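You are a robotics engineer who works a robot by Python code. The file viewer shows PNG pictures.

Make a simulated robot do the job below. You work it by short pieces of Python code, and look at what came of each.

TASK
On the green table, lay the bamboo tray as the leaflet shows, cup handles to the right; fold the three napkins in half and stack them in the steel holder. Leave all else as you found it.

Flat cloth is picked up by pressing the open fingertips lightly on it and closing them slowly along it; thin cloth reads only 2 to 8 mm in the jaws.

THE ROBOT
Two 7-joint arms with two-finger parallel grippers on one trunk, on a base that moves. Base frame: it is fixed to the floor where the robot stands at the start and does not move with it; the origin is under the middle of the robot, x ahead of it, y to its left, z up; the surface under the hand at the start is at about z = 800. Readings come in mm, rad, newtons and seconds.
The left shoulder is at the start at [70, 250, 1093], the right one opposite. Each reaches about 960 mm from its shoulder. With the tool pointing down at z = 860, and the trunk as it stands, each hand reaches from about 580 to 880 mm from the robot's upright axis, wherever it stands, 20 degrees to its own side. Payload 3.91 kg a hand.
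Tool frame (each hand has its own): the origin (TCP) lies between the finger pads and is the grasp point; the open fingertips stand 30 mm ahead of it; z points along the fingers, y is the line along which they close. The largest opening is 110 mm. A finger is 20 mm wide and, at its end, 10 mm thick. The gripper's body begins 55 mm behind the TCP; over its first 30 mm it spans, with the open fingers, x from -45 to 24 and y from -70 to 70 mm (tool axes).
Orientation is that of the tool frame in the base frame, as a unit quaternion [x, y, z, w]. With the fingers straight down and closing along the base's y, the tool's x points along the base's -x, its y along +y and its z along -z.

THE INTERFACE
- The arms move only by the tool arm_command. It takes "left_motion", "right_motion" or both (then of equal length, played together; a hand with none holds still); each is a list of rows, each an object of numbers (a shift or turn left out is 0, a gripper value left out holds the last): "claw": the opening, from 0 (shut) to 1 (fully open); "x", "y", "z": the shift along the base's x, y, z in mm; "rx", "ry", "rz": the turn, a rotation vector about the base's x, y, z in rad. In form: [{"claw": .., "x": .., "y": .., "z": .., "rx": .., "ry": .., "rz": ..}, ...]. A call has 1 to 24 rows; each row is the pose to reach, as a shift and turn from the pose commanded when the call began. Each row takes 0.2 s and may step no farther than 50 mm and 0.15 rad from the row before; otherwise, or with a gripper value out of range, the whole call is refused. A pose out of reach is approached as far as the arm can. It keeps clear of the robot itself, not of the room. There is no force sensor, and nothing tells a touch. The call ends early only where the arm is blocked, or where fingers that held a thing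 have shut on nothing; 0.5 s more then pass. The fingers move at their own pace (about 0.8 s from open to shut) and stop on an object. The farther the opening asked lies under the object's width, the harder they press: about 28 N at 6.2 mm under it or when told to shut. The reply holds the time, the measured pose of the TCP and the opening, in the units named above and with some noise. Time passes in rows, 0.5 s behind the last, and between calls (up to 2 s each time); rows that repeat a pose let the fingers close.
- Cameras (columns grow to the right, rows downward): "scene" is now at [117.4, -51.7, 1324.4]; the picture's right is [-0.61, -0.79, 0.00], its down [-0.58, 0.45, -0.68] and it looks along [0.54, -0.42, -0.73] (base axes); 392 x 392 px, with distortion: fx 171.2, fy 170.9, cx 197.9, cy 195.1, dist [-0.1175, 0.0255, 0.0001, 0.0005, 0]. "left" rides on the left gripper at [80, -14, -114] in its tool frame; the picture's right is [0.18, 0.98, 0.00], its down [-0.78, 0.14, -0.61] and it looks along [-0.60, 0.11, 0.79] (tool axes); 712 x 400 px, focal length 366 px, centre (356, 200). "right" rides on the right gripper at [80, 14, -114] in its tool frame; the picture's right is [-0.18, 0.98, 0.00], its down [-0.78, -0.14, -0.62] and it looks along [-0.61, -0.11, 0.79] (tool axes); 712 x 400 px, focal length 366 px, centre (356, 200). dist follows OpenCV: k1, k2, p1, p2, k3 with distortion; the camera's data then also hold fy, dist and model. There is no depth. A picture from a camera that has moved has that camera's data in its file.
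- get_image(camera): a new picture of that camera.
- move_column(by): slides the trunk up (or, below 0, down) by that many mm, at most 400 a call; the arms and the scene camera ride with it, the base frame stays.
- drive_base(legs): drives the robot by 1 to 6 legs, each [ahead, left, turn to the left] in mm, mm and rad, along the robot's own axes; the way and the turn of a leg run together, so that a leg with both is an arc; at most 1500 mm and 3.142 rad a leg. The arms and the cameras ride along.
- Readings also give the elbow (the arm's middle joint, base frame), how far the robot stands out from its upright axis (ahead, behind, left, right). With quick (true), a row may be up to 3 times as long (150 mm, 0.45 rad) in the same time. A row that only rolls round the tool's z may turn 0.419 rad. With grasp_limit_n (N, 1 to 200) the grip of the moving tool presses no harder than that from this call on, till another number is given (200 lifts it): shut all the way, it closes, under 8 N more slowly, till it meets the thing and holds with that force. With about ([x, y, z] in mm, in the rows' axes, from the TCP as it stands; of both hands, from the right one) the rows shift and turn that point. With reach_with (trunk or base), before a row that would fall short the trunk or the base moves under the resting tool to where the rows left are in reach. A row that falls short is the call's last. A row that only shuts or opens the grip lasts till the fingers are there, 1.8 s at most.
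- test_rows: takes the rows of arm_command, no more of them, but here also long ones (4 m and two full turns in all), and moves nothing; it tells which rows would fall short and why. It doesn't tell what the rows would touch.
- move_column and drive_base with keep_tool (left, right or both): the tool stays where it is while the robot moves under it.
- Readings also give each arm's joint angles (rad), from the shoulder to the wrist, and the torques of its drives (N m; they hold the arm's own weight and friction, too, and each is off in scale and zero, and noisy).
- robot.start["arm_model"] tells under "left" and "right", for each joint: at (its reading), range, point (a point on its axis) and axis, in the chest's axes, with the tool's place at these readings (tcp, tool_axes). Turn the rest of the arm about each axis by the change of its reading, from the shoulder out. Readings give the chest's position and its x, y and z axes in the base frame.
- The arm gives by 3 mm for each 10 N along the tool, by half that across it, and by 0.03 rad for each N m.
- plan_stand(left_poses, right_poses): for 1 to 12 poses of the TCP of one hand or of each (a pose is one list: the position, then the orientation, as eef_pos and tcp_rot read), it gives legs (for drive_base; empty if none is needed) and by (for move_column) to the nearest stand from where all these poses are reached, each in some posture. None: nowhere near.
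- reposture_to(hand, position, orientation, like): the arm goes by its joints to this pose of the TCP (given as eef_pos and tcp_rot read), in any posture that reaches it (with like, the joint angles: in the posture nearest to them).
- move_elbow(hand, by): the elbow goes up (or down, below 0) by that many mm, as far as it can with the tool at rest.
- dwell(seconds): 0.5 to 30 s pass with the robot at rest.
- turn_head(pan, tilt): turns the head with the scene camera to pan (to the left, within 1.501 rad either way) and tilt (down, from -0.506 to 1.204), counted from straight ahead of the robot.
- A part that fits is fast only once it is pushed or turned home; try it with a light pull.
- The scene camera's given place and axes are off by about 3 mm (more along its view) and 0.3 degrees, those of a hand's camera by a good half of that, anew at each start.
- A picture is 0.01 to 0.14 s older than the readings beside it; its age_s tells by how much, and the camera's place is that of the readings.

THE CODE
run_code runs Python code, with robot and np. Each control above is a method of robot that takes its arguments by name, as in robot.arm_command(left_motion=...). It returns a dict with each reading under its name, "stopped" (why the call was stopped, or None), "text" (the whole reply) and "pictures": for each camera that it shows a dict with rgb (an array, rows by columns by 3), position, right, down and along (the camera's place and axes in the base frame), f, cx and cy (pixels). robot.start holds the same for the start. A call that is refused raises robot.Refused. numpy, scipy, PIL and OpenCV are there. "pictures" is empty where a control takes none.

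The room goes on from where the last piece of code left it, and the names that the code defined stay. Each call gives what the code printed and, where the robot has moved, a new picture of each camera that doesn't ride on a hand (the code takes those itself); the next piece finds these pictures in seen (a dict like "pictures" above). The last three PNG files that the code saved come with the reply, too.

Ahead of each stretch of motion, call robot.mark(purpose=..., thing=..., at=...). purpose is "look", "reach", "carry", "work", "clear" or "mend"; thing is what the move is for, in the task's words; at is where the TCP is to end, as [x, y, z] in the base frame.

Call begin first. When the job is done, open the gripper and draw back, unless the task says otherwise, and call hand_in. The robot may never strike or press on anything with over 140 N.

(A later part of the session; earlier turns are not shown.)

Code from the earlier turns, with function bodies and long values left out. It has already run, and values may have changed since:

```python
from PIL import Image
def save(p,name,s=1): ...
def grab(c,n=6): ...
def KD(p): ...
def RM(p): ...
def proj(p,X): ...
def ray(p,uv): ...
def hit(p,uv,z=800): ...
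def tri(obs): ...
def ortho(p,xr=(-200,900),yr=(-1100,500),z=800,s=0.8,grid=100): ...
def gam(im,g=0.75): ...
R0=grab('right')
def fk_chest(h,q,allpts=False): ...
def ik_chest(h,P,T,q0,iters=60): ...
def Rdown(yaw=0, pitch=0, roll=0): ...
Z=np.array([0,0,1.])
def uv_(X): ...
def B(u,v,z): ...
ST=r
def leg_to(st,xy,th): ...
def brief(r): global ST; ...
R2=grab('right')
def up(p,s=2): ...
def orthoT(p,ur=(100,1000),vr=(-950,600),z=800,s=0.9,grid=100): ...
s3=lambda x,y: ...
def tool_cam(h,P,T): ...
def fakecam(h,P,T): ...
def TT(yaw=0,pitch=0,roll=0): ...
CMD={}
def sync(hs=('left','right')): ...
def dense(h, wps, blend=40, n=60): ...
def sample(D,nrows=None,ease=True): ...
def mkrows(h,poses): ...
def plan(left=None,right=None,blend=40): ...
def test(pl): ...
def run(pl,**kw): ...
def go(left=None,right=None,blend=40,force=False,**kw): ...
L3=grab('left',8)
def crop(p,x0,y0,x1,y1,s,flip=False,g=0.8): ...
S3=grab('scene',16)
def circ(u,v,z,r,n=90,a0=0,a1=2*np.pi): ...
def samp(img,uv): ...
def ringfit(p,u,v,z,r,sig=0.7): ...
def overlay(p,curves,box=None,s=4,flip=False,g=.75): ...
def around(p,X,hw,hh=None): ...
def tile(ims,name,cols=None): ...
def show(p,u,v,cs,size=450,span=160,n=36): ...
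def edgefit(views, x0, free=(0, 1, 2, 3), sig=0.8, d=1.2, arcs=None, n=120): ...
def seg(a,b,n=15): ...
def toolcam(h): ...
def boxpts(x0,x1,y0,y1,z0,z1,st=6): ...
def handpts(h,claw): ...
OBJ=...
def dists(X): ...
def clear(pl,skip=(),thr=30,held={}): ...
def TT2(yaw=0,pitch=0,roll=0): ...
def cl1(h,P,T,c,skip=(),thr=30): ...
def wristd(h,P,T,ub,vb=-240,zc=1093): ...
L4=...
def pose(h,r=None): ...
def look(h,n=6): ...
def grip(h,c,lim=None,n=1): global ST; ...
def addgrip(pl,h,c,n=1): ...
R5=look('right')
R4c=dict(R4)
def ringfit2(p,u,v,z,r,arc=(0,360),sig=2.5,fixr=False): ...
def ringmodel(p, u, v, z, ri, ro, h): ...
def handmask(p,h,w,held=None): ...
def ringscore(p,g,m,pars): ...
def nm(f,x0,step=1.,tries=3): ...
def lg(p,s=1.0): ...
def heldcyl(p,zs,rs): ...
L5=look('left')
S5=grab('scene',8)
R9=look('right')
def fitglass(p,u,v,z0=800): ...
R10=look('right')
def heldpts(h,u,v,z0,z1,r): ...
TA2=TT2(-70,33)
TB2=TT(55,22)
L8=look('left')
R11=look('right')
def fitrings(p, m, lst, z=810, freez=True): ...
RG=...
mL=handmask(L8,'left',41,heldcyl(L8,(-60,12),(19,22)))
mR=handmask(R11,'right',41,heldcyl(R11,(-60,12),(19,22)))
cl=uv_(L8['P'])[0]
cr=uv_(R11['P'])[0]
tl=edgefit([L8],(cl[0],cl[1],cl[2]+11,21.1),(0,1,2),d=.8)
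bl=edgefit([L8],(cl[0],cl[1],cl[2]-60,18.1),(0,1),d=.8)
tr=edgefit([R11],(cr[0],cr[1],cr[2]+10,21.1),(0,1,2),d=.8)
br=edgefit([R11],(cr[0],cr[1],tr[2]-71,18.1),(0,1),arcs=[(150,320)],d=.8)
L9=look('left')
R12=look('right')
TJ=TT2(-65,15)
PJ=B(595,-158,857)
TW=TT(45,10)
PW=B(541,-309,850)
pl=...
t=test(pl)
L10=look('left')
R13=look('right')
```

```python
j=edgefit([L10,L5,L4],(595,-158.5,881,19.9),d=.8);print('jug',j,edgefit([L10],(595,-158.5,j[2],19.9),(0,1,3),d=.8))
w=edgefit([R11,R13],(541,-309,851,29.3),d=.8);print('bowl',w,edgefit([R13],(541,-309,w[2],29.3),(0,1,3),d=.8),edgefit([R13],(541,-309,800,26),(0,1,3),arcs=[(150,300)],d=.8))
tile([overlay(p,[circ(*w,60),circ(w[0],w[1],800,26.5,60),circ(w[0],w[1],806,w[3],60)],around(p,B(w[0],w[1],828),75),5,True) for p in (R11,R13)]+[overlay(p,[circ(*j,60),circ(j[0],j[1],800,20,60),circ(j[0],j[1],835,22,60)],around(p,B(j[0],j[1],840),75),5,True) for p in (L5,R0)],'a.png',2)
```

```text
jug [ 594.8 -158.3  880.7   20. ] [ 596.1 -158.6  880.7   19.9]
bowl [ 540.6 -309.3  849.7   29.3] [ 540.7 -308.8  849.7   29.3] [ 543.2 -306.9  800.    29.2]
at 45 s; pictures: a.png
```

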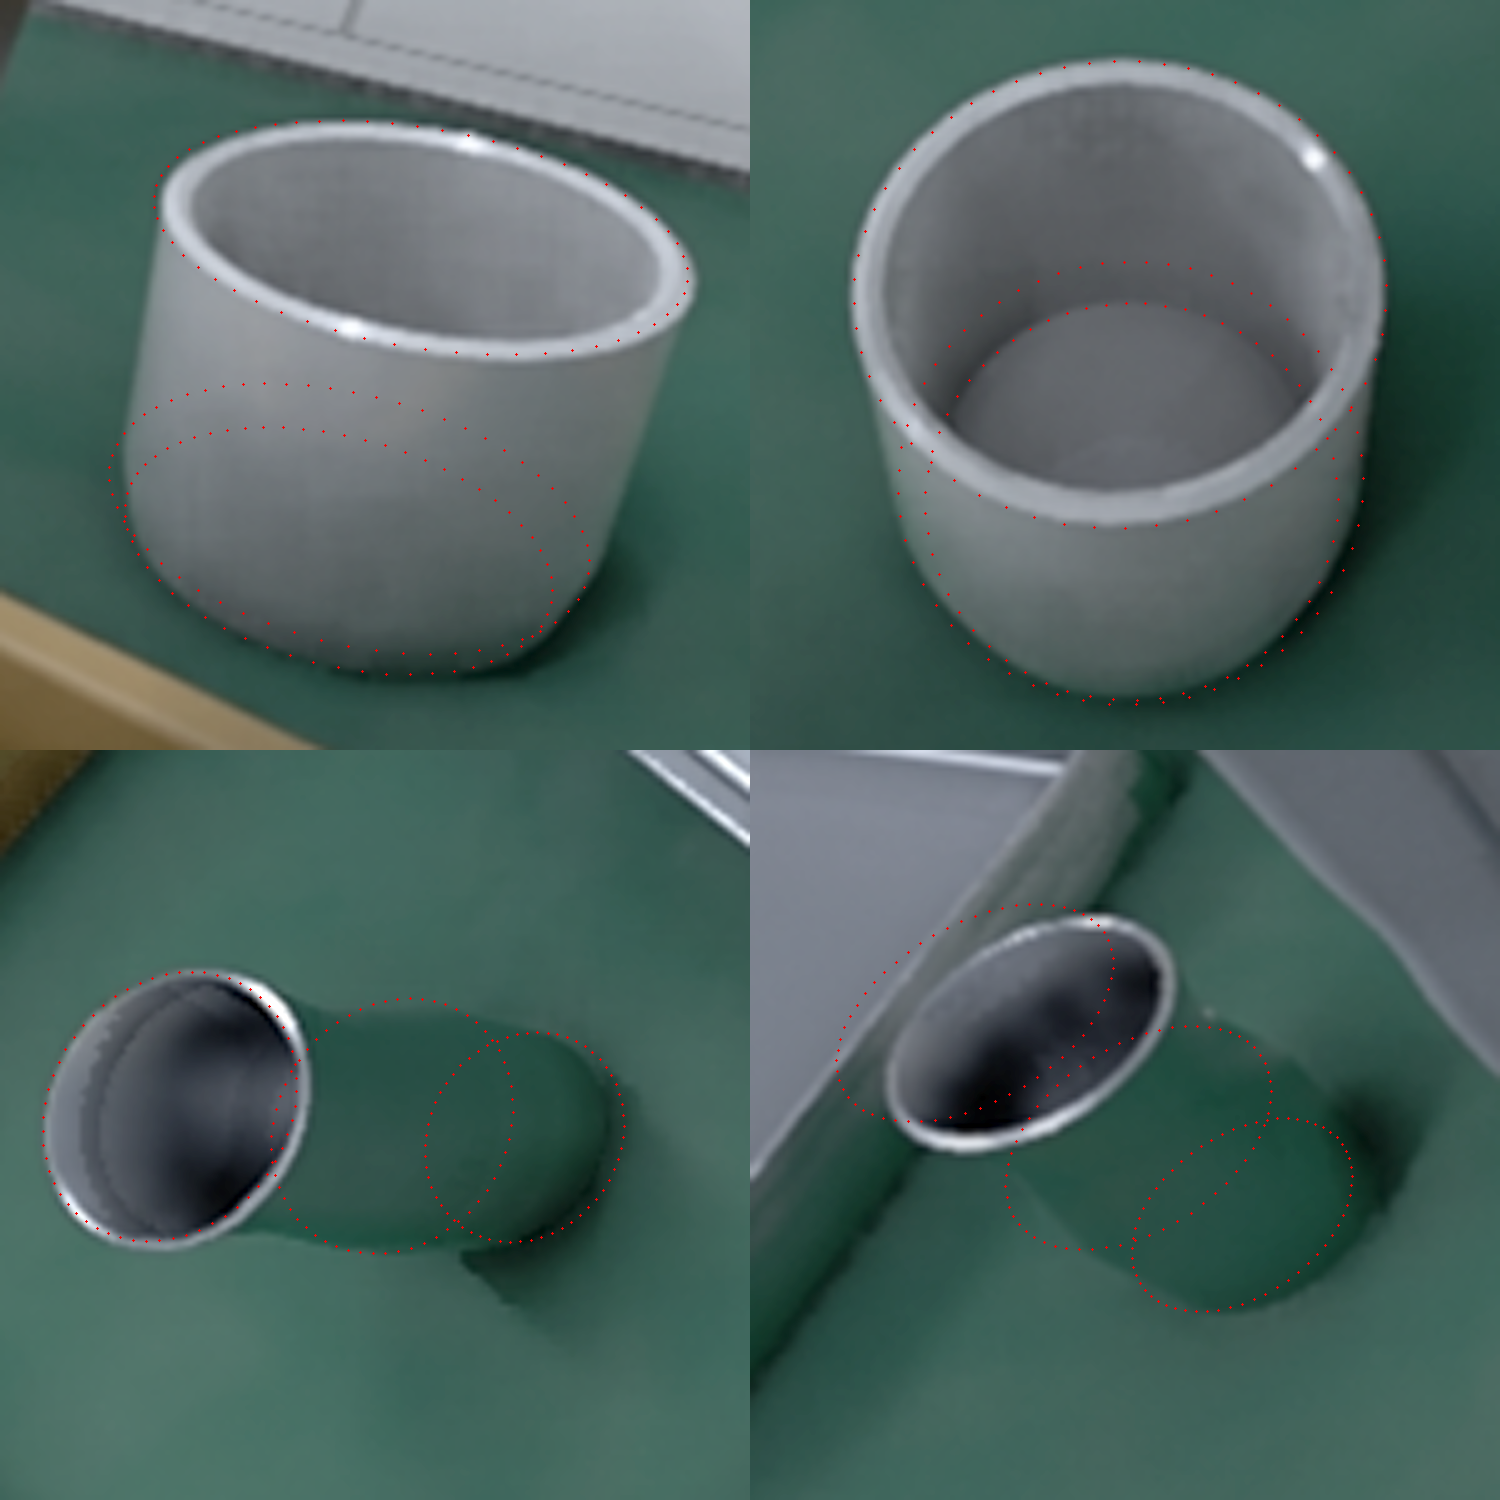

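```python
sync()
PJ=B(596.1,-158.6,853);PW=B(540.7,-308.9,846)
robot.mark(purpose='reach',thing='jug and sugar bowl',at=PW.tolist())
pl=addgrip(plan(left=[(PJ,TJ,.6,32)],right=[(PW,TW,.74,32)]),'both',0)
clear(pl,skip=('jug','bowl'),thr=20)
r=run(pl,grasp_limit_n=16)
L11=look('left');R14=look('right')
assert 36<r['left_gripper_width']<47 and 53<r['right_gripper_width']<61
OBJ.pop('jug');OBJ.pop('bowl')
HL=heldpts('left',596,-158.6,800,881,21);HR=heldpts('right',540.7,-309,800,850,29)
PJg=pose('left')[0];PWg=pose('right')[0]
sync()
pl=plan(left=[(B(592,-152,930),TJ),(B(545,-170,965),TJ)],right=[(B(538,-315,912),TW),(B(420,-372,912),TW),(B(398.8,-370.5,880),TW)],blend=35)
clear(pl,held=dict(left=HL,right=HR),thr=25);t=test(pl);print(t);assert 'every row' in t
robot.mark(purpose='carry',thing='sugar bowl',at=B(398.8,-370.5,880).tolist())
run(pl)
R15=look('right');L12=look('left')
tile([overlay(L12,[],None,2),overlay(R15,[circ(398.8,-370.5,812,31.5,40)],None,2,True)],'a.png',1)
```

```text
left 5 rows; {}
right 5 rows; {'fing-table': (15, 3), 'fing-tray': (20, 3), 'fing-trayback': (15, 3)}
hands apart 51
t 47.8 stopped None base [-70.5, -227.5, -0.326] chest z 1091.1
  left uvz [ 595.5 -157.8  853.1] w 43.4 q [1.26, 0.572, -1.302, 1.784, -1.815, 1.456, 0.021] elb [405.6 214.7 990.1]
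  right uvz [ 540.7 -309.4  847.1] w 56.7 q [1.52, 0.583, -1.66, 1.948, 1.384, -1.335, 0.602] elb [ 421.2 -689.2 1072.1]
  err left [-0.6  0.8  0.1] 0.005 rows 5
  err right [ 0.  -0.5  1.1] 0.003 rows 5
left 6 rows; {'held-table': (7, 0)}
right 6 rows; {'held-table': (11, 0), 'held-tray': (20, 5)}
hands apart 59
every row is in reach
t 50.1 stopped None base [-70.5, -227.5, -0.326] chest z 1089.8
  left uvz [ 545.  -169.6  964.4] w 43.4 q [1.405, 0.567, -1.206, 1.934, -1.658, 1.62, 0.188] elb [ 417.8  213.3 1040. ]
  right uvz [ 399.1 -370.5  879.7] w 56.7 q [1.559, 0.817, -1.635, 2.419, 1.379, -1.408, 0.838] elb [ 365.2 -764.3 1085.2]
  err left [-0.   0.4 -0.6] 0.005 rows 6
  err right [ 0.3 -0.  -0.3] 0.004 rows 6
at 50 s; pictures: scene, a.png
```

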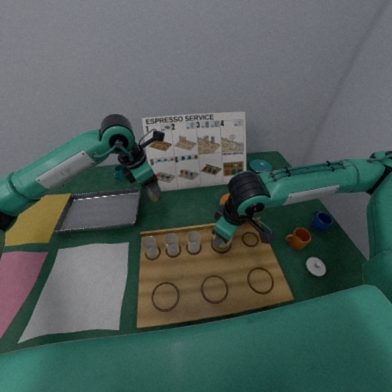

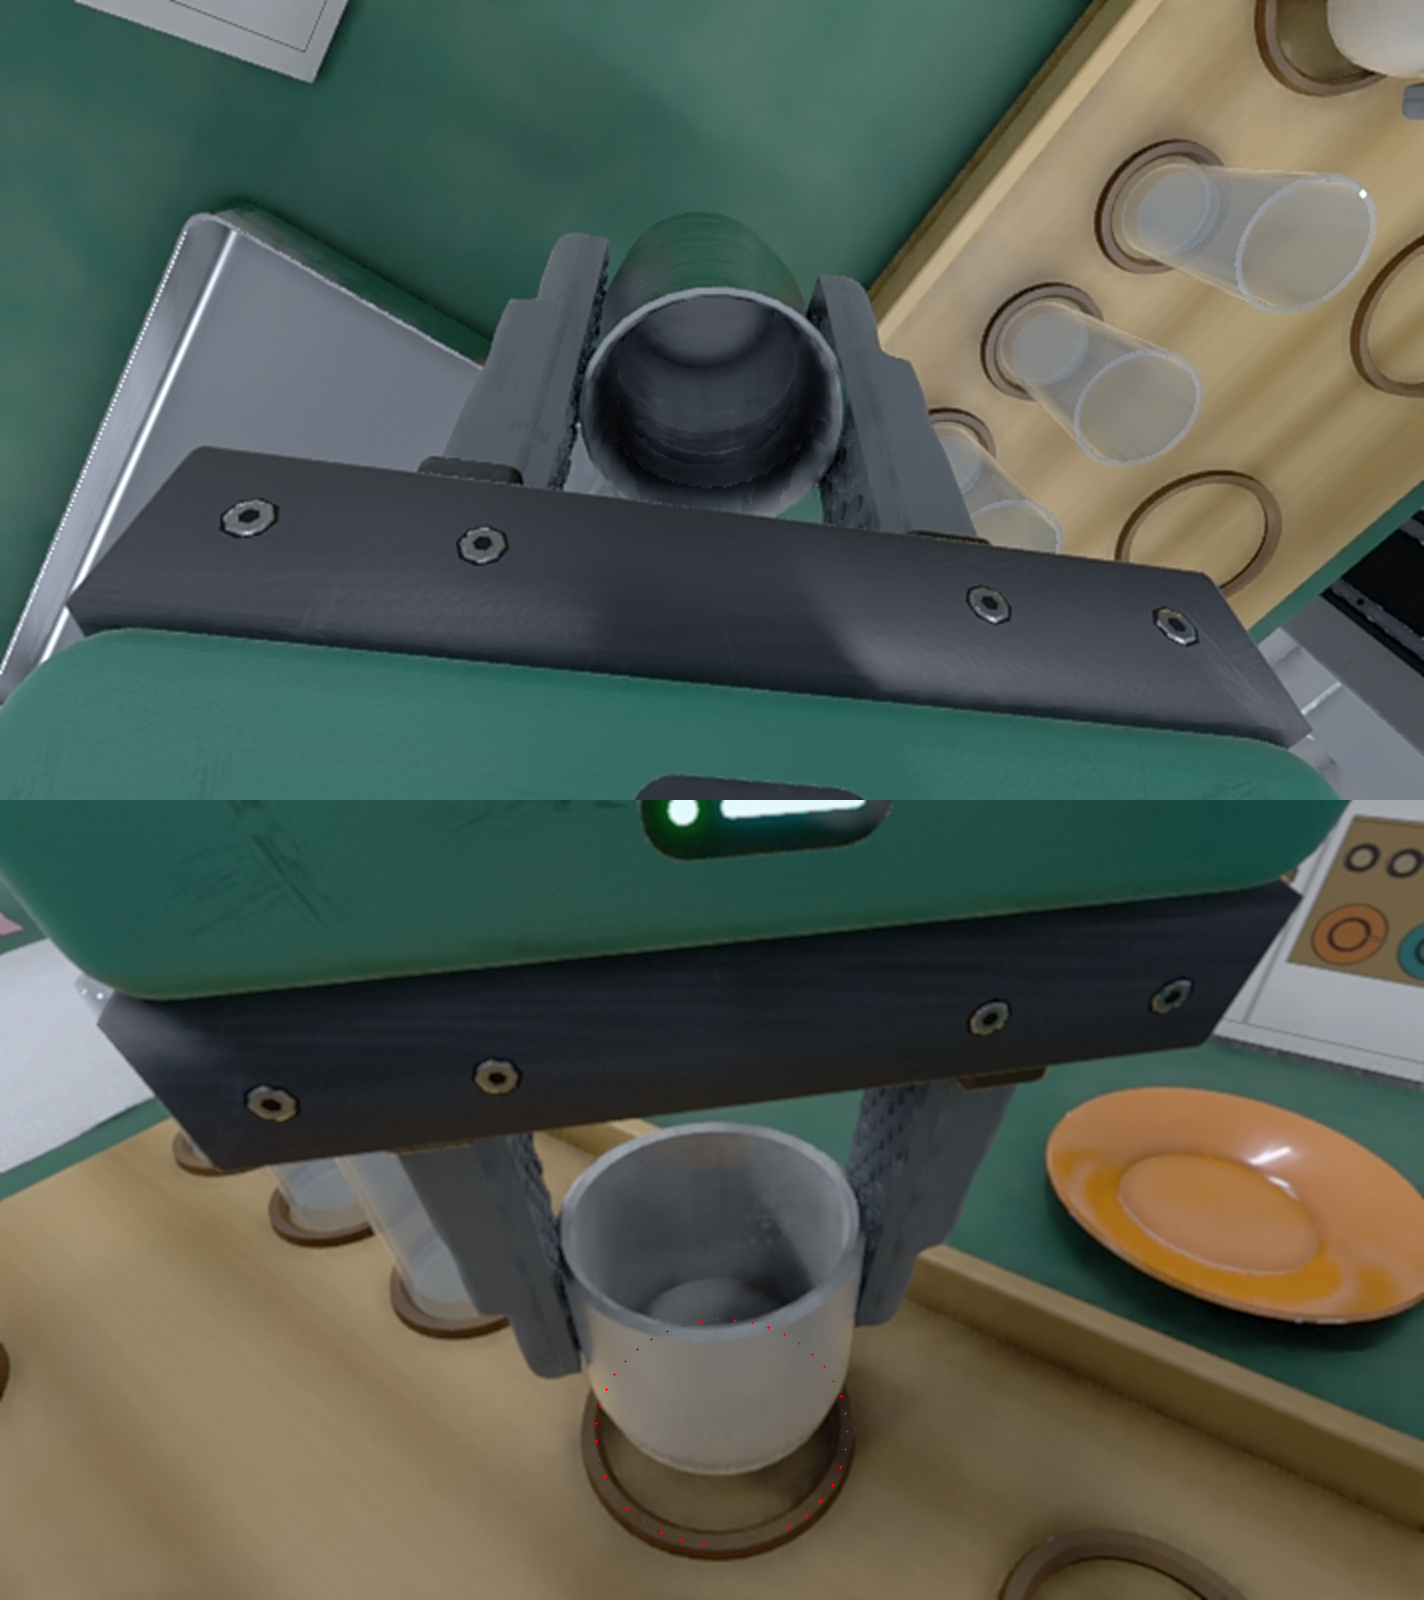

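```python
m=handmask(R15,'right',57,heldcyl(R15,(-47,-40,4),(27,30,30)))
x,sc=fitrings(R15,m,[RG[3]],810,False);x2,_=fitrings(R15,m,[RG[i] for i in(1,2,3,4)]);print(x,sc,x2)
c=uv_(R15['P'])[0];t=edgefit([R15],(c[0],c[1],c[2]+3,29.3),(0,1,2),d=.8);t2=edgefit([R15],(c[0],c[1],c[2]+2.8,29.3),(0,1),d=.8);print(c,t,t2)
tgt=np.array(RG[3][:2])+x[:2]-(t2[:2]-c[:2]);print(tgt)
assert np.abs(tgt-c[:2]).max()<5
sync(['right'])
go(right=[(B(*tgt,872),TW,0,10),(B(*tgt,855.5),TW,0,8)],blend=5)
R16=look('right')
Image.fromarray(overlay(R16,[],(220,0,490,250),4,True)).save('a.png')
```

```text
[  0.05   1.28 808.74] 29.8328238764349 [  1.12   2.08 807.69]
[ 399.1 -370.5  879.7] [ 403.8 -366.2  878.7   29.3] [ 399.3 -369.9  882.5   29.3]
[ 398.05 -370.32]
t 51.4 stopped None base [-70.5, -227.5, -0.326] chest z 1094.1
  left uvz [ 544.8 -169.8  964.4] w 43.4 q [1.398, 0.569, -1.211, 1.934, -1.665, 1.614, 0.187] elb [ 417.2  214.2 1041.9]
  right uvz [ 398.  -371.   858.4] w 56.7 q [1.513, 0.817, -1.679, 2.412, 1.299, -1.381, 0.841] elb [ 363.9 -763.6 1076.1]
  err right [ 0.  -0.6  2.9] 0.004 rows 4
at 51 s; pictures: scene, a.png
```

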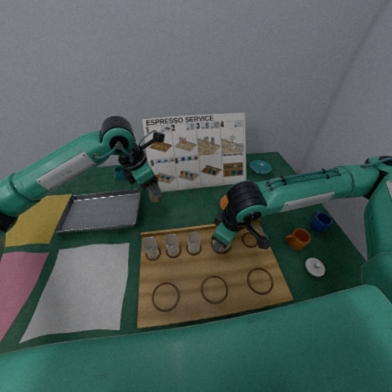

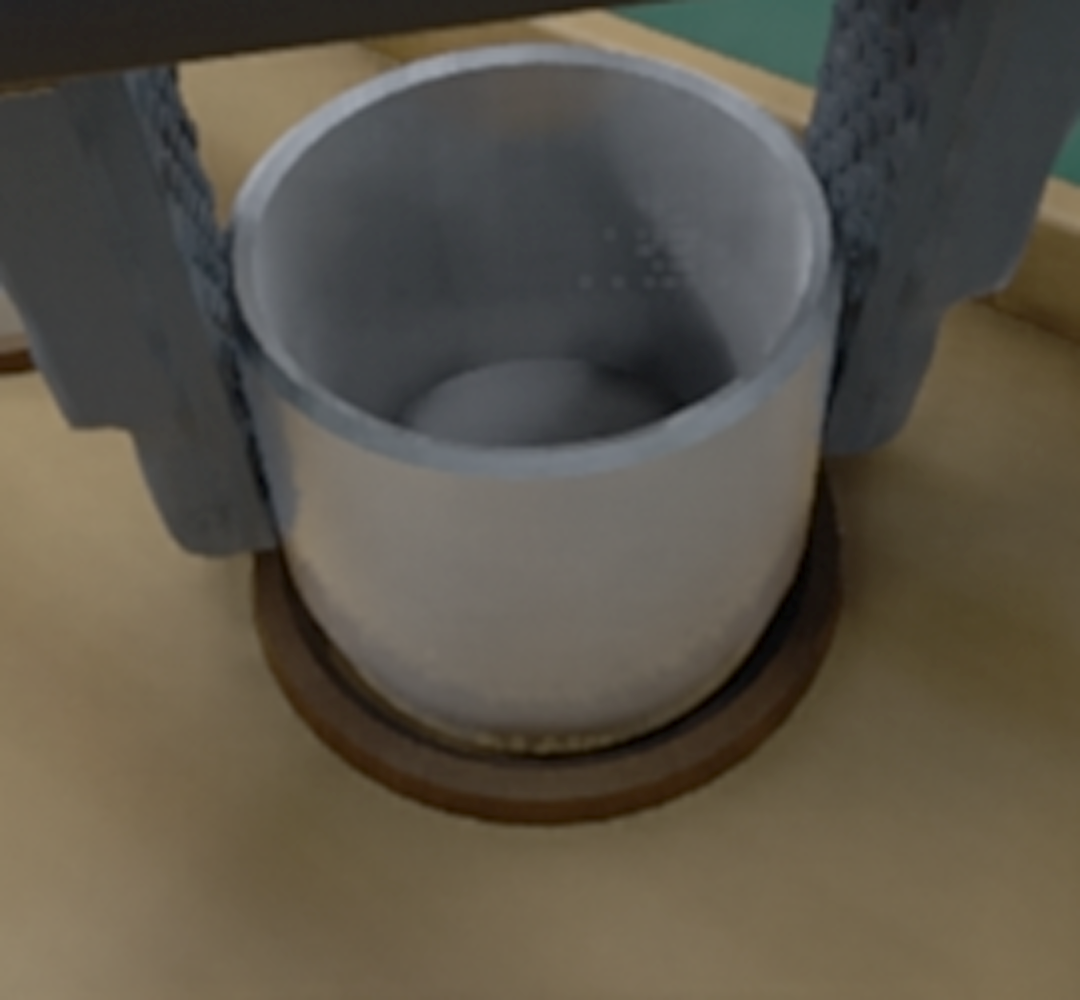

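```python
for z in (804,808,812): print(z,edgefit([R4c],(268,-648,z,31),(0,1,3),d=.8),edgefit([R5],(268,-648,z,31),(0,1,3),d=.8))
X,e=tri([(R4c,np.array([711-(950-844),399-334])),(R5,np.array([711-38/2,399-565/2]))]);print(uv_(X),e)
l=edgefit([R4c,R5],(268,-648,808,31),d=.8);print(l)
k=uv_(X)[0]
tile([overlay(p,[circ(*l,60),circ(k[0],k[1],k[2],7,20)],around(p,B(l[0],l[1],812),85),5,True) for p in (R4c,R5)],'a.png')
for T in (TT(45,0),TT(70,12),TT(90,15)):
    print(test(plan(right=[(B(380,-420,950),TW),(B(268,-648,930),T),(B(268,-648,845),T)])))
```

```text
804 [ 274.4 -642.6  804.    31.6] [ 274.4 -642.8  804.    31.1]
808 [ 272.8 -644.8  808.    31.1] [ 272.4 -643.7  808.    32.2]
812 [ 271.2 -647.   812.    30.6] [ 270.2 -647.   812.    31.4]
[[ 274.3 -643.6  824.7]] [array([-0.4,  0.5]), array([ 0.7, -0.7])]
[ 273.6 -643.7  805.9   31.3]
right hand would fall short: row 4, 5, 6, 7, 8, 9, 10, 11 (row 4: joint 4 at its end (1 is at the shoulder); short by 32.0 mm and 0.017 rad; the last pose is in reach with the trunk moved by 100.0 mm; with reach_with the robot looks for a place from which the rows are in reach)
right hand would fall short: row 4, 5, 6, 7, 8, 9, 10, 11 (row 4: joint 4 at its end (1 is at the shoulder); short by 33.0 mm and 0.052 rad; the last pose is in reach with the trunk moved by 50.0 mm; with reach_with the robot looks for a place from which the rows are in reach)
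right hand would fall short: row 4, 5, 6, 7, 8, 9, 10, 11 (row 4: joint 4 at its end (1 is at the shoulder); short by 34.0 mm and 0.122 rad; another posture of the arm reaches the last pose; with reach_with the robot looks for a place from which the rows are in reach)
at 51 s; pictures: scene, a.png
```

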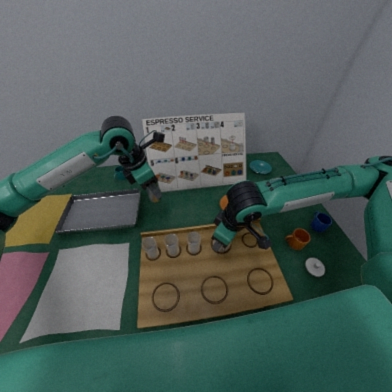

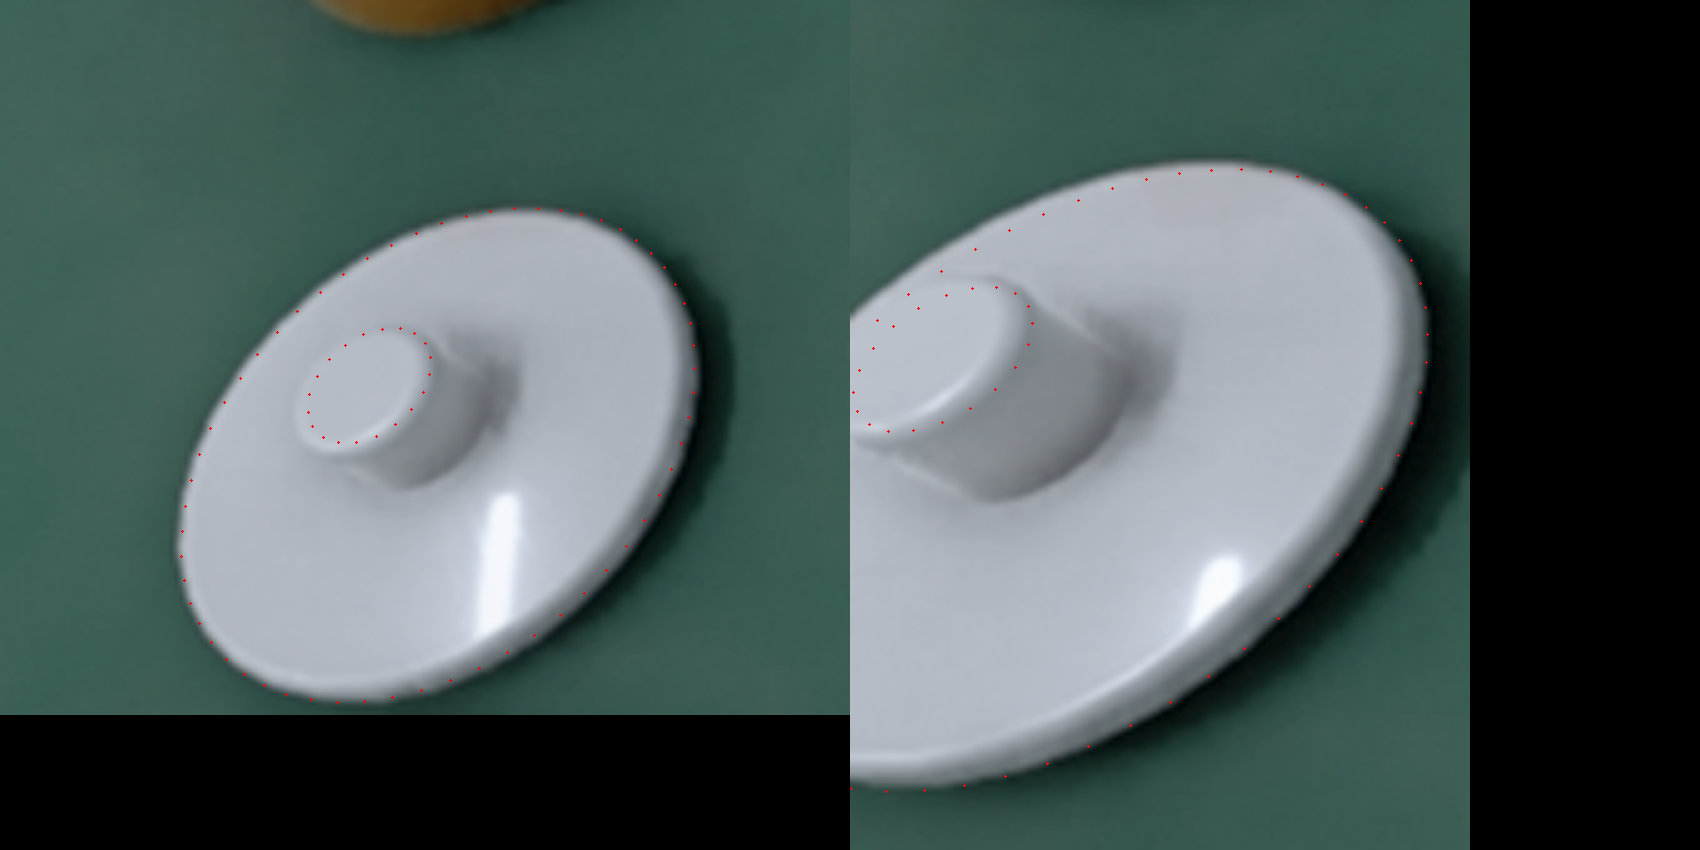

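```python
for z in (814,817,820,823): print(z,edgefit([R15],(560,-460,z,55.5),(0,1,3),d=.8),edgefit([R16],(560,-460,z,55.5),(0,1,3),d=.8),edgefit([R13],(560,-460,z,55.5),(0,1),d=.8))
o=edgefit([R15,R16,R13,R2],(560,-460,818,55.5),d=.8);print(o)
wl=edgefit([R15,R16],(o[0],o[1],806,27),(2,3),d=.8);print(wl)
tile([overlay(p,[circ(*o,60),circ(*wl,40)],around(p,B(o[0],o[1],812),120,80),3,True) for p in (R15,R16,R2,R10)],'a.png',2)
tl=edgefit([R10,R9],(774,-668,818,55.5),d=.8);print(tl)
Image.fromarray(crop(L3,500,350,712,400,6,True)).save('b.png')
```

```text
814 [ 560.7 -462.2  814.    56.8] [ 561.2 -462.8  814.    57.1] [ 557.3 -461.2  814.    55.5]
817 [ 556.2 -461.6  817.    55.8] [ 556.1 -462.1  817.    55.9] [ 555.  -460.6  817.    55.5]
820 [ 551.8 -461.   820.    54.7] [ 550.9 -461.4  820.    54.7] [ 552.9 -460.   820.    55.5]
823 [ 547.3 -460.4  823.    53.7] [ 559.  -452.6  823.    55. ] [ 550.9 -459.4  823.    55.5]
[ 555.9 -461.7  817.2   55.7]
[ 555.9 -461.7  805.9   29.1]
Traceback (most recent call last):
  File "code37", line 5, in <module>
    tile([overlay(p,[circ(*o,60),circ(*wl,40)],around(p,B(o[0],o[1],812),120,80),3,True) for p in (R15,R16,R2,R10)],'a.png',2)
          ~~~~~~~^^^^^^^^^^^^^^^^^^^^^^^^^^^^^^^^^^^^^^^^^^^^^^^^^^^^^^^^^^^^^^^^^^^^^^^
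  File "code10", line 20, in overlay
    x0,y0,x1,y1=[int(round(b)) for b in box];x0=max(x0,0);y0=max(y0,0);x1=min(x1,W);y1=min(y1,H)
                     ~~~~~^^^
ValueError: cannot convert float NaN to integer
at 51 s; pictures: none, as the robot has not moved
```

```python
tile([overlay(p,[circ(*o,60),circ(*wl,40)],around(p,B(o[0],o[1],812),125,80),4,True) for p in (R15,R16)],'a.png',1)
tile([crop(R10,560,0,712,110,6,False)[::-1,::-1],crop(R9,470,0,660,60,5,False)[::-1,::-1]],'b.png',1)
print(edgefit([R10],(774,-668,817,55.7),(0,1),d=.8),edgefit([R0],(774,-668,817,55.7),(0,1,3),d=.8))
for p in (S3,S5): print([edgefit([p],(u,v,818,56),(0,1,3),d=.6) for u,v in((560,-455),(775,-662),(606,-703))])
```

```text
[ 777.4 -666.8  817.    55.7] [ 775.  -670.4  817.    55.7]
[array([ 561.2, -453.8,  818. ,   56.8]), array([ 780.7, -661.1,  818. ,   55.3]), array([ 607.8, -701.9,  818. ,   55.5])]
[array([ 559.6, -454.2,  818. ,   57.2]), array([ 781.4, -662.5,  818. ,   55.9]), array([ 607. , -701.8,  818. ,   56. ])]
at 51 s; pictures: a.png, b.png
```

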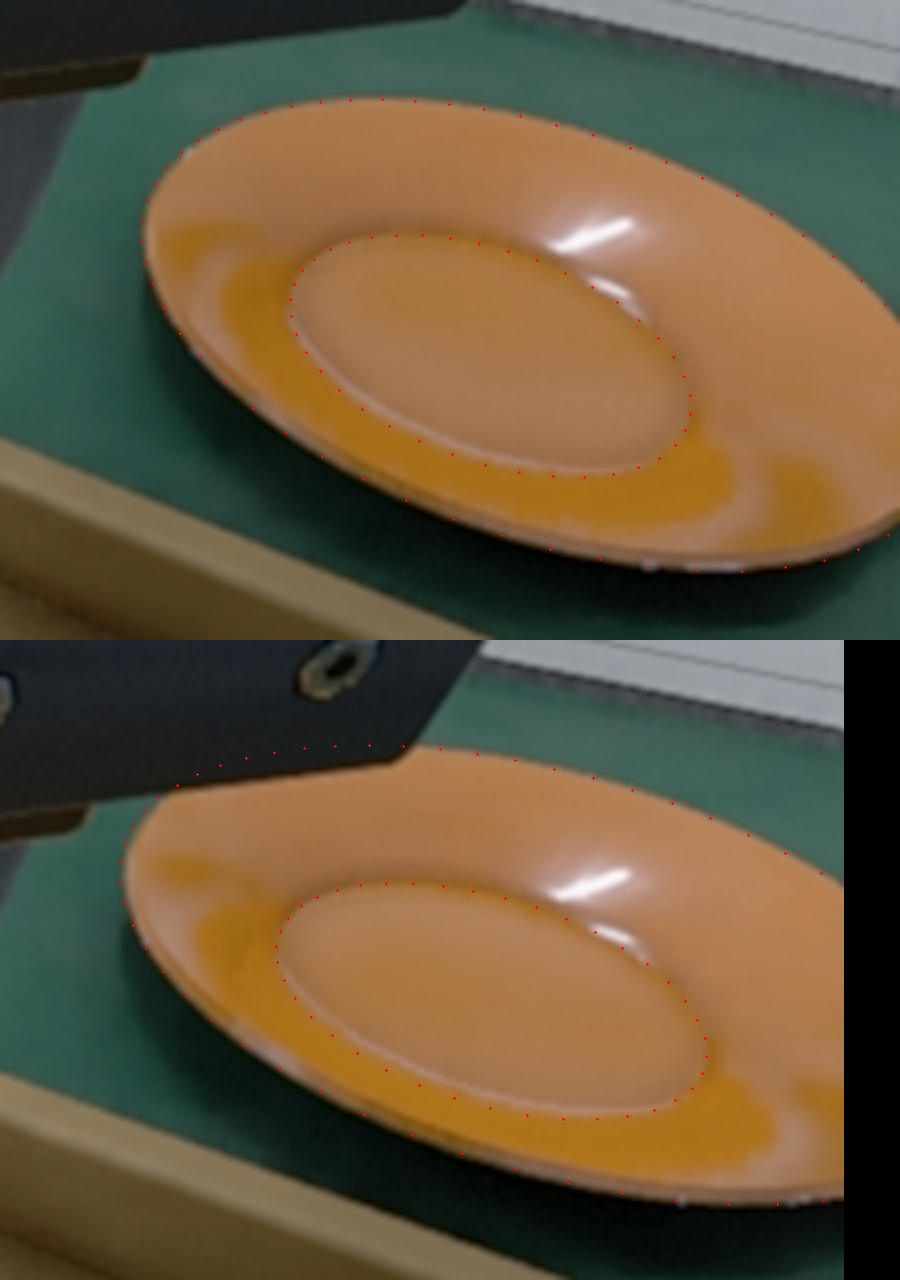

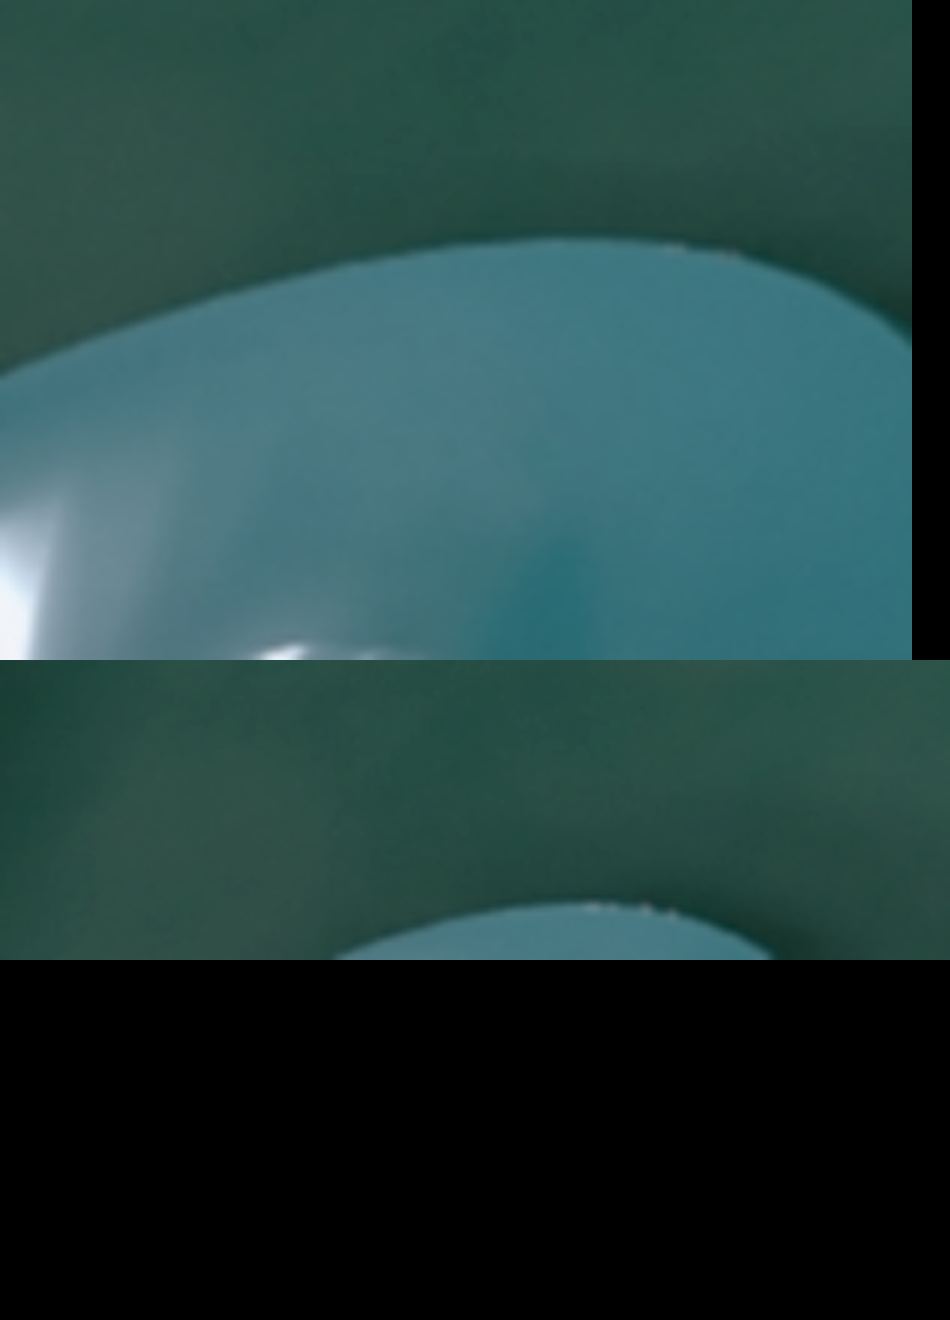

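```python
robot.mark(purpose='clear',thing='sugar bowl',at=B(395,-378,930).tolist())
run({'right':[(CMD['right'][0]+2*Z,TW,.72)]})
go(right=[(B(396,-376,930),TW,.72,35)])
OBJ['bowl']=[398,-371,810,861,29.5]
OBJ['lid']=[274,-643.6,800,826,31.5];OBJ['sO']=[556,-462,800,819,56];OBJ['sT']=[777,-668,800,819,56];OBJ['sB']=[604,-709,800,819,56]
robot.mark(purpose='reach',thing='lid',at=B(396,-376,930).tolist())
r=robot.move_column(by=270,keep_tool='both');brief(r);sync()
R17=look('right');Image.fromarray(up(R17)).save('r.png')
TL=TT(20,0)
pl=plan(left=[(B(500,-300,975),TJ),(B(410,-440,965),TJ),(B(398.6,-455,905),TJ)],right=[(B(330,-560,935),TT(30,5),.55),(B(274,-643.6,895),TL,.4)],blend=50)
clear(pl,held=dict(left=HL),thr=25);print(test(pl))
```

```text
t 52.0 stopped None base [-70.5, -227.5, -0.326] chest z 1093.6
  left uvz [ 545.  -169.5  964.4] w 43.4 q [1.4, 0.569, -1.211, 1.936, -1.663, 1.614, 0.187] elb [ 417.2  214.2 1041.9]
  right uvz [ 398.1 -371.3  857.3] w 79.7 q [1.511, 0.817, -1.679, 2.412, 1.299, -1.379, 0.841] elb [ 364.4 -764.4 1074.9]
  err right [ 0.  -1.  -0.2] 0.007 rows 1
t 53.4 stopped None base [-70.5, -227.5, -0.326] chest z 1091.1
  left uvz [ 545.  -169.8  964.3] w 43.4 q [1.403, 0.567, -1.208, 1.934, -1.66, 1.618, 0.187] elb [ 417.7  213.2 1041.1]
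  right uvz [ 395.5 -376.5  930.3] w 79.7 q [1.662, 0.84, -1.567, 2.431, 1.536, -1.447, 0.822] elb [ 357.8 -770.  1116.9]
  err right [-0.5 -0.5  0.3] 0.007 rows 4
t 58.1 stopped None base [-70.5, -227.5, -0.326] chest z 1359.4
  left uvz [ 545.3 -169.7  963.8] w 43.4 q [1.038, 0.571, -1.454, 1.798, -2.073, 1.237, 0.084] elb [ 374.3  213.5 1184.8]
  right uvz [ 396.  -376.4  929.3] w 79.7 q [1.18, 0.766, -1.913, 2.19, 0.822, -1.148, 0.84] elb [ 352.9 -749.4 1239. ]
left 10 rows; {}
right 10 rows; {}
hands apart 69
every row is in reach
at 58 s; pictures: scene, r.png
```

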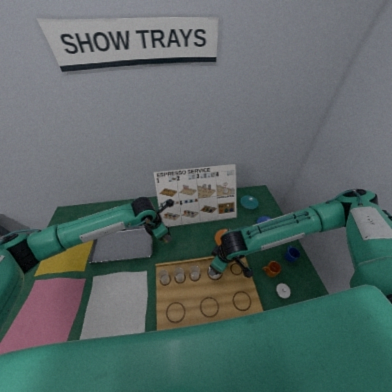

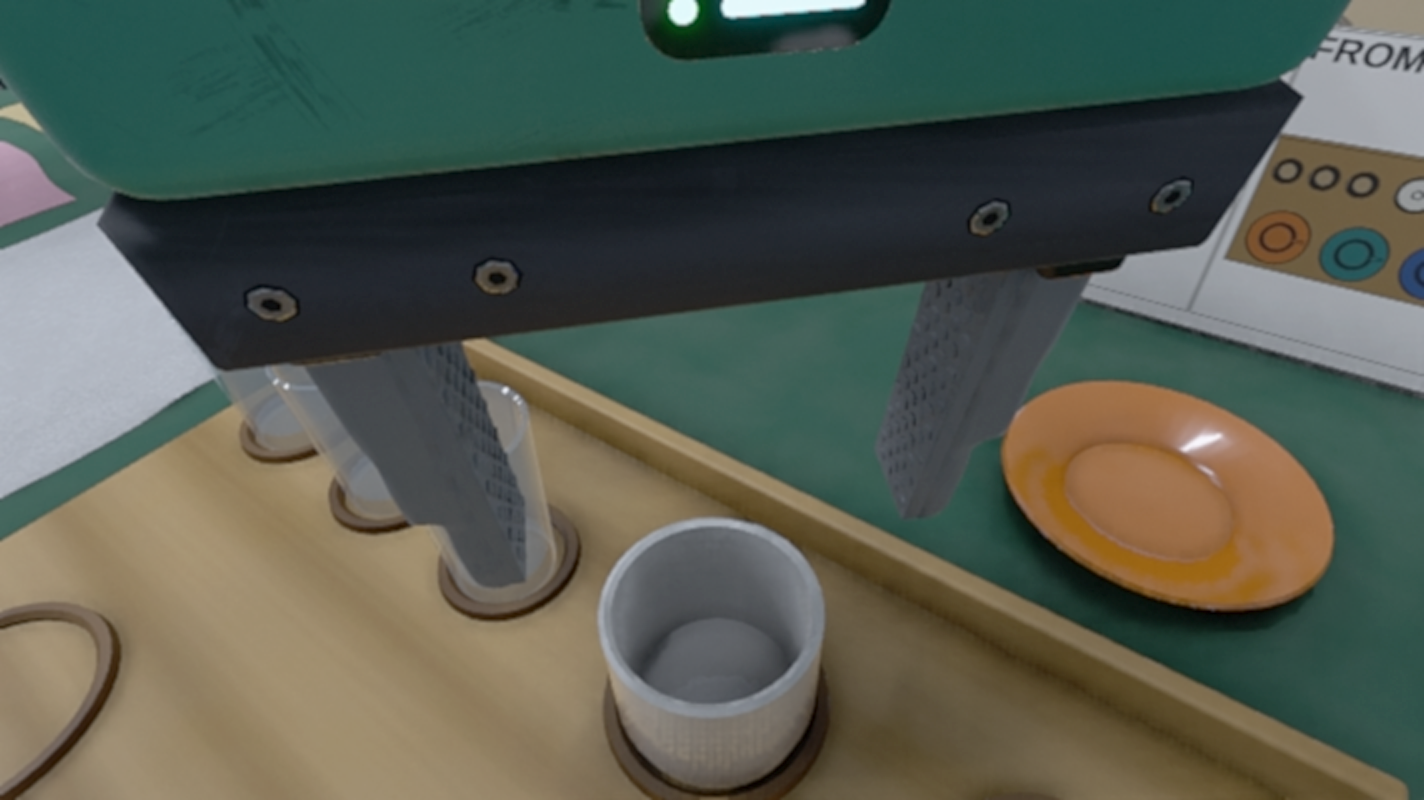

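```python
robot.mark(purpose='carry',thing='jug',at=B(398.6,-455,905).tolist())
run(pl)
L13=look('left');R18=look('right')
tile([overlay(L13,[circ(400,-471,812,25,40)],None,2),overlay(R18,[circ(274,-643.6,806,31.3,40),circ(274,-643.6,825,7.7,20)],None,2,True)],'a.png',1)
```

```text
t 61.6 stopped None base [-70.5, -227.5, -0.326] chest z 1360.8
  left uvz [ 398.6 -455.6  905.9] w 43.4 q [0.897, -0.08, -1.634, 1.531, -2.374, 1.312, 0.522] elb [ 384.4  -37.7 1112.9]
  right uvz [ 273.9 -642.7  895.7] w 43.6 q [1.054, 1.471, -2.032, 2.25, 0.778, -0.911, 0.728] elb [ 122.6 -883.4 1325. ]
  err left [-0.  -0.6  0.9] 0.002 rows 10
  err right [-0.1  0.9  0.7] 0.006 rows 10
at 62 s; pictures: scene, a.png
```

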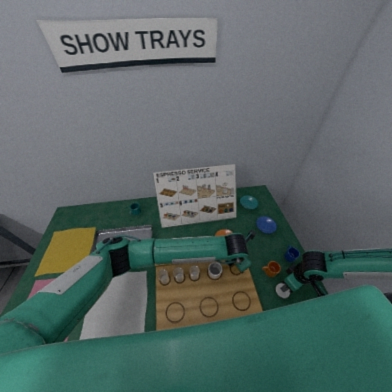

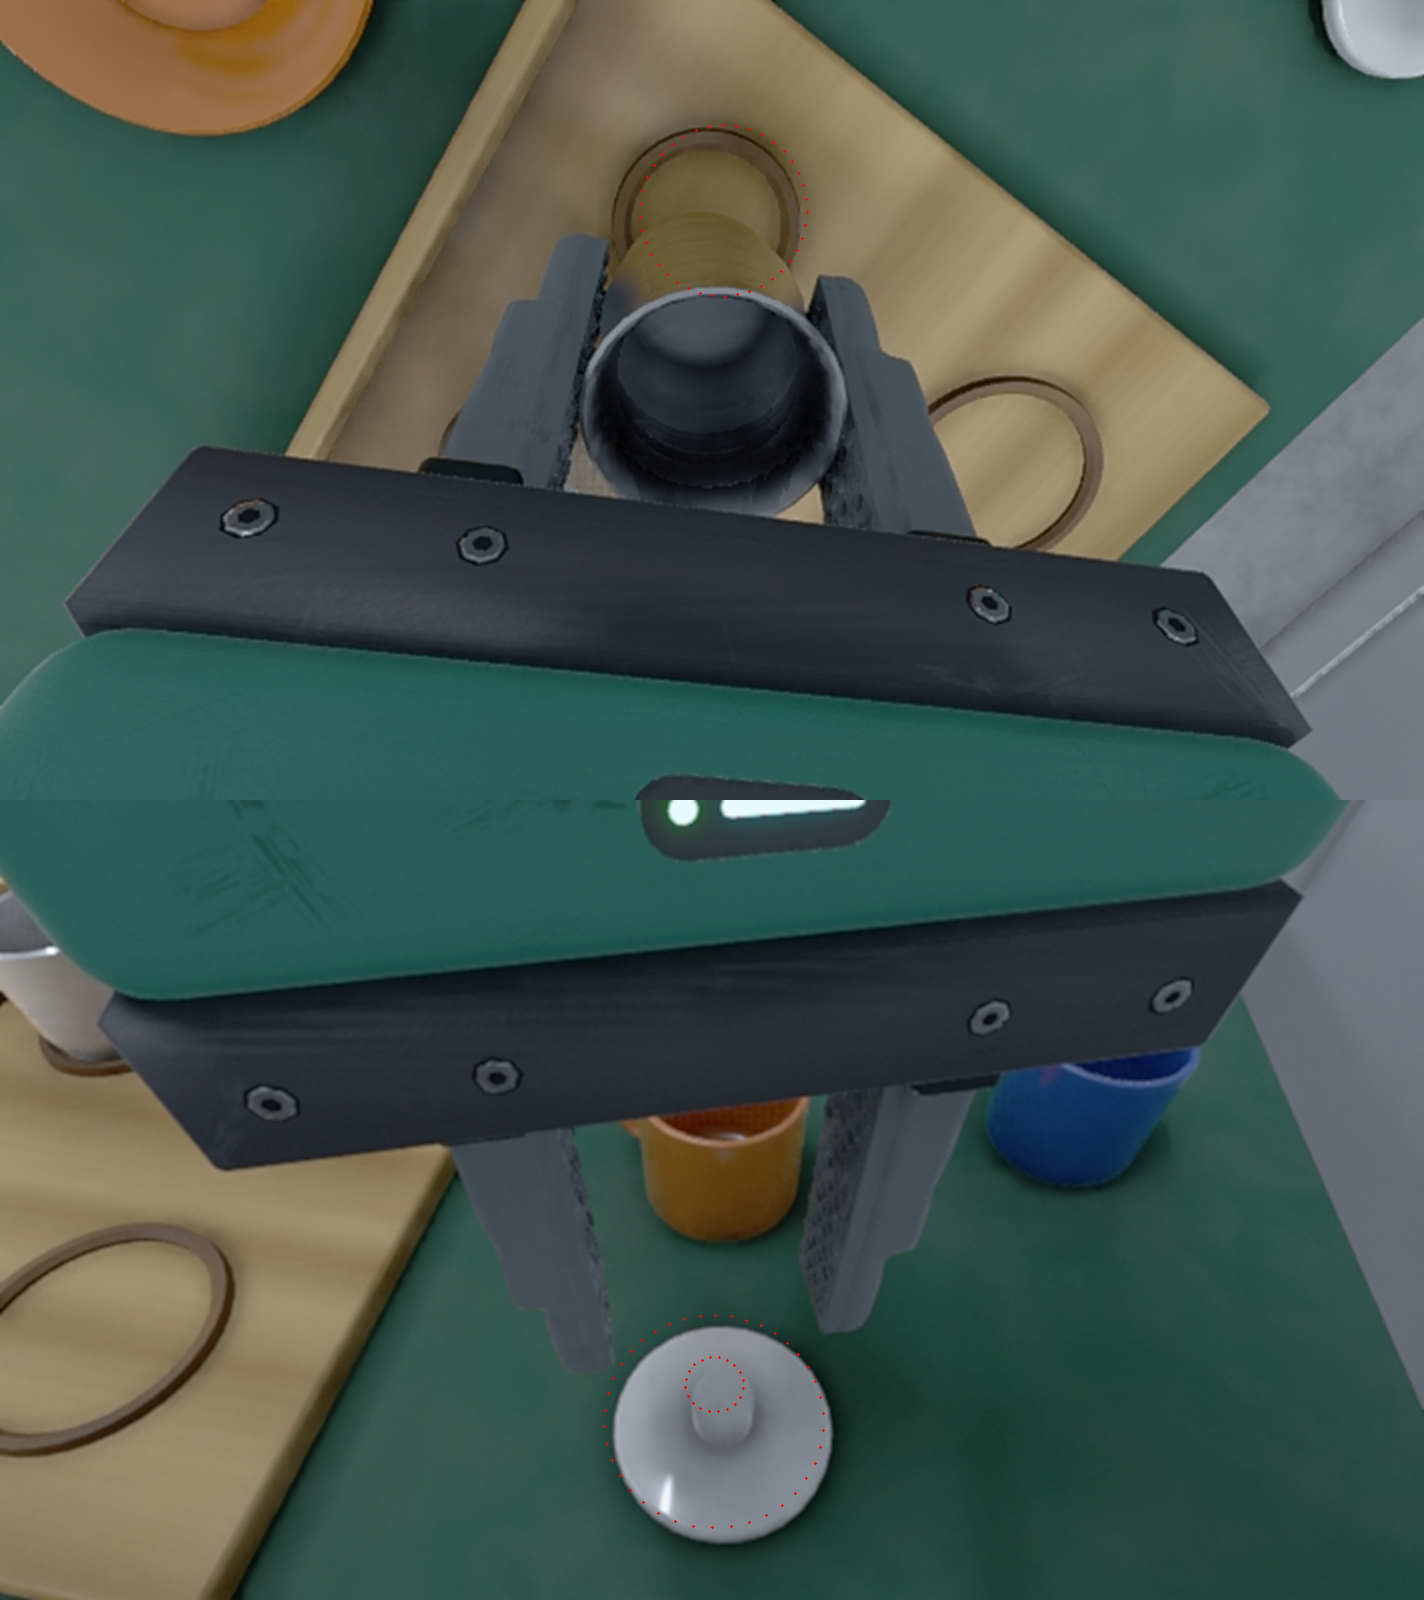

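```python
m=handmask(L13,'left',43,heldcyl(L13,(-54,-15,28),(21,23,21)))
RGs=[(u+3,v+2,r) for u,v,r in RG]
x,sc=fitrings(L13,m,[RGs[4]],810,False);x2,_=fitrings(L13,m,[RGs[4]]);x3,_=fitrings(L13,m,[RGs[i] for i in(4,7)]);print(x,sc,x2,x3)
c=uv_(L13['P'])[0];t=edgefit([L13],(c[0],c[1],c[2]+27.6,20),(0,1),arcs=[(200,400)],d=.8);b=edgefit([L13],(c[0],c[1],c[2]-53,19.8),(0,1),arcs=[(240,350)],d=.8);print(c,t,b)
# pick-time prediction of the jug in the hand
Pq=(B(596.1,-158.6,800)-L11['P'])@L11['T'];print('pred',uv_(L13['P']+L13['T']@Pq))
m=handmask(R18,'right',44);print(fitrings(R18,m,[RG[7]],810,False),fitrings(R18,m,[RG[7]]))
l=edgefit([R18],(271,-646,806,31.2),(0,1,3),d=.8);print(l,edgefit([R18],(271,-646,806,31.2),(0,1,2),d=.8))
tile([overlay(L13,[circ(*t,40),circ(*b,40)]+[X for X,_ in ringmodel(L13,RGs[4][0]+x[0],RGs[4][1]+x[1],810,22.3,28,3.8)],(270,40,440,260),4),overlay(R18,[circ(*l,40),circ(l[0],l[1],825,7.7,20),circ(l[0],l[1],811,7.7,20)],around(R18,B(*l[:3]),75),5,True)],'a.png')
```

```text
[  3.67   1.73 804.01] 15.940094027714174 [  3.62   1.73 809.34] [  3.33   1.44 808.55]
[ 398.6 -455.6  905.9] [ 401.2 -457.   933.5   20. ] [ 397.9 -456.4  852.9   19.8]
pred [[ 399.3 -456.5  852.8]]
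(array([  1.76,   0.51, 809.17]), np.float64(38.51632079885588)) (array([  2.52,   2.  , 808.09]), np.float64(39.381045441844435))
[ 270.7 -646.6  806.    31. ] [ 271.1 -646.5  804.9   31.2]
at 62 s; pictures: a.png
```

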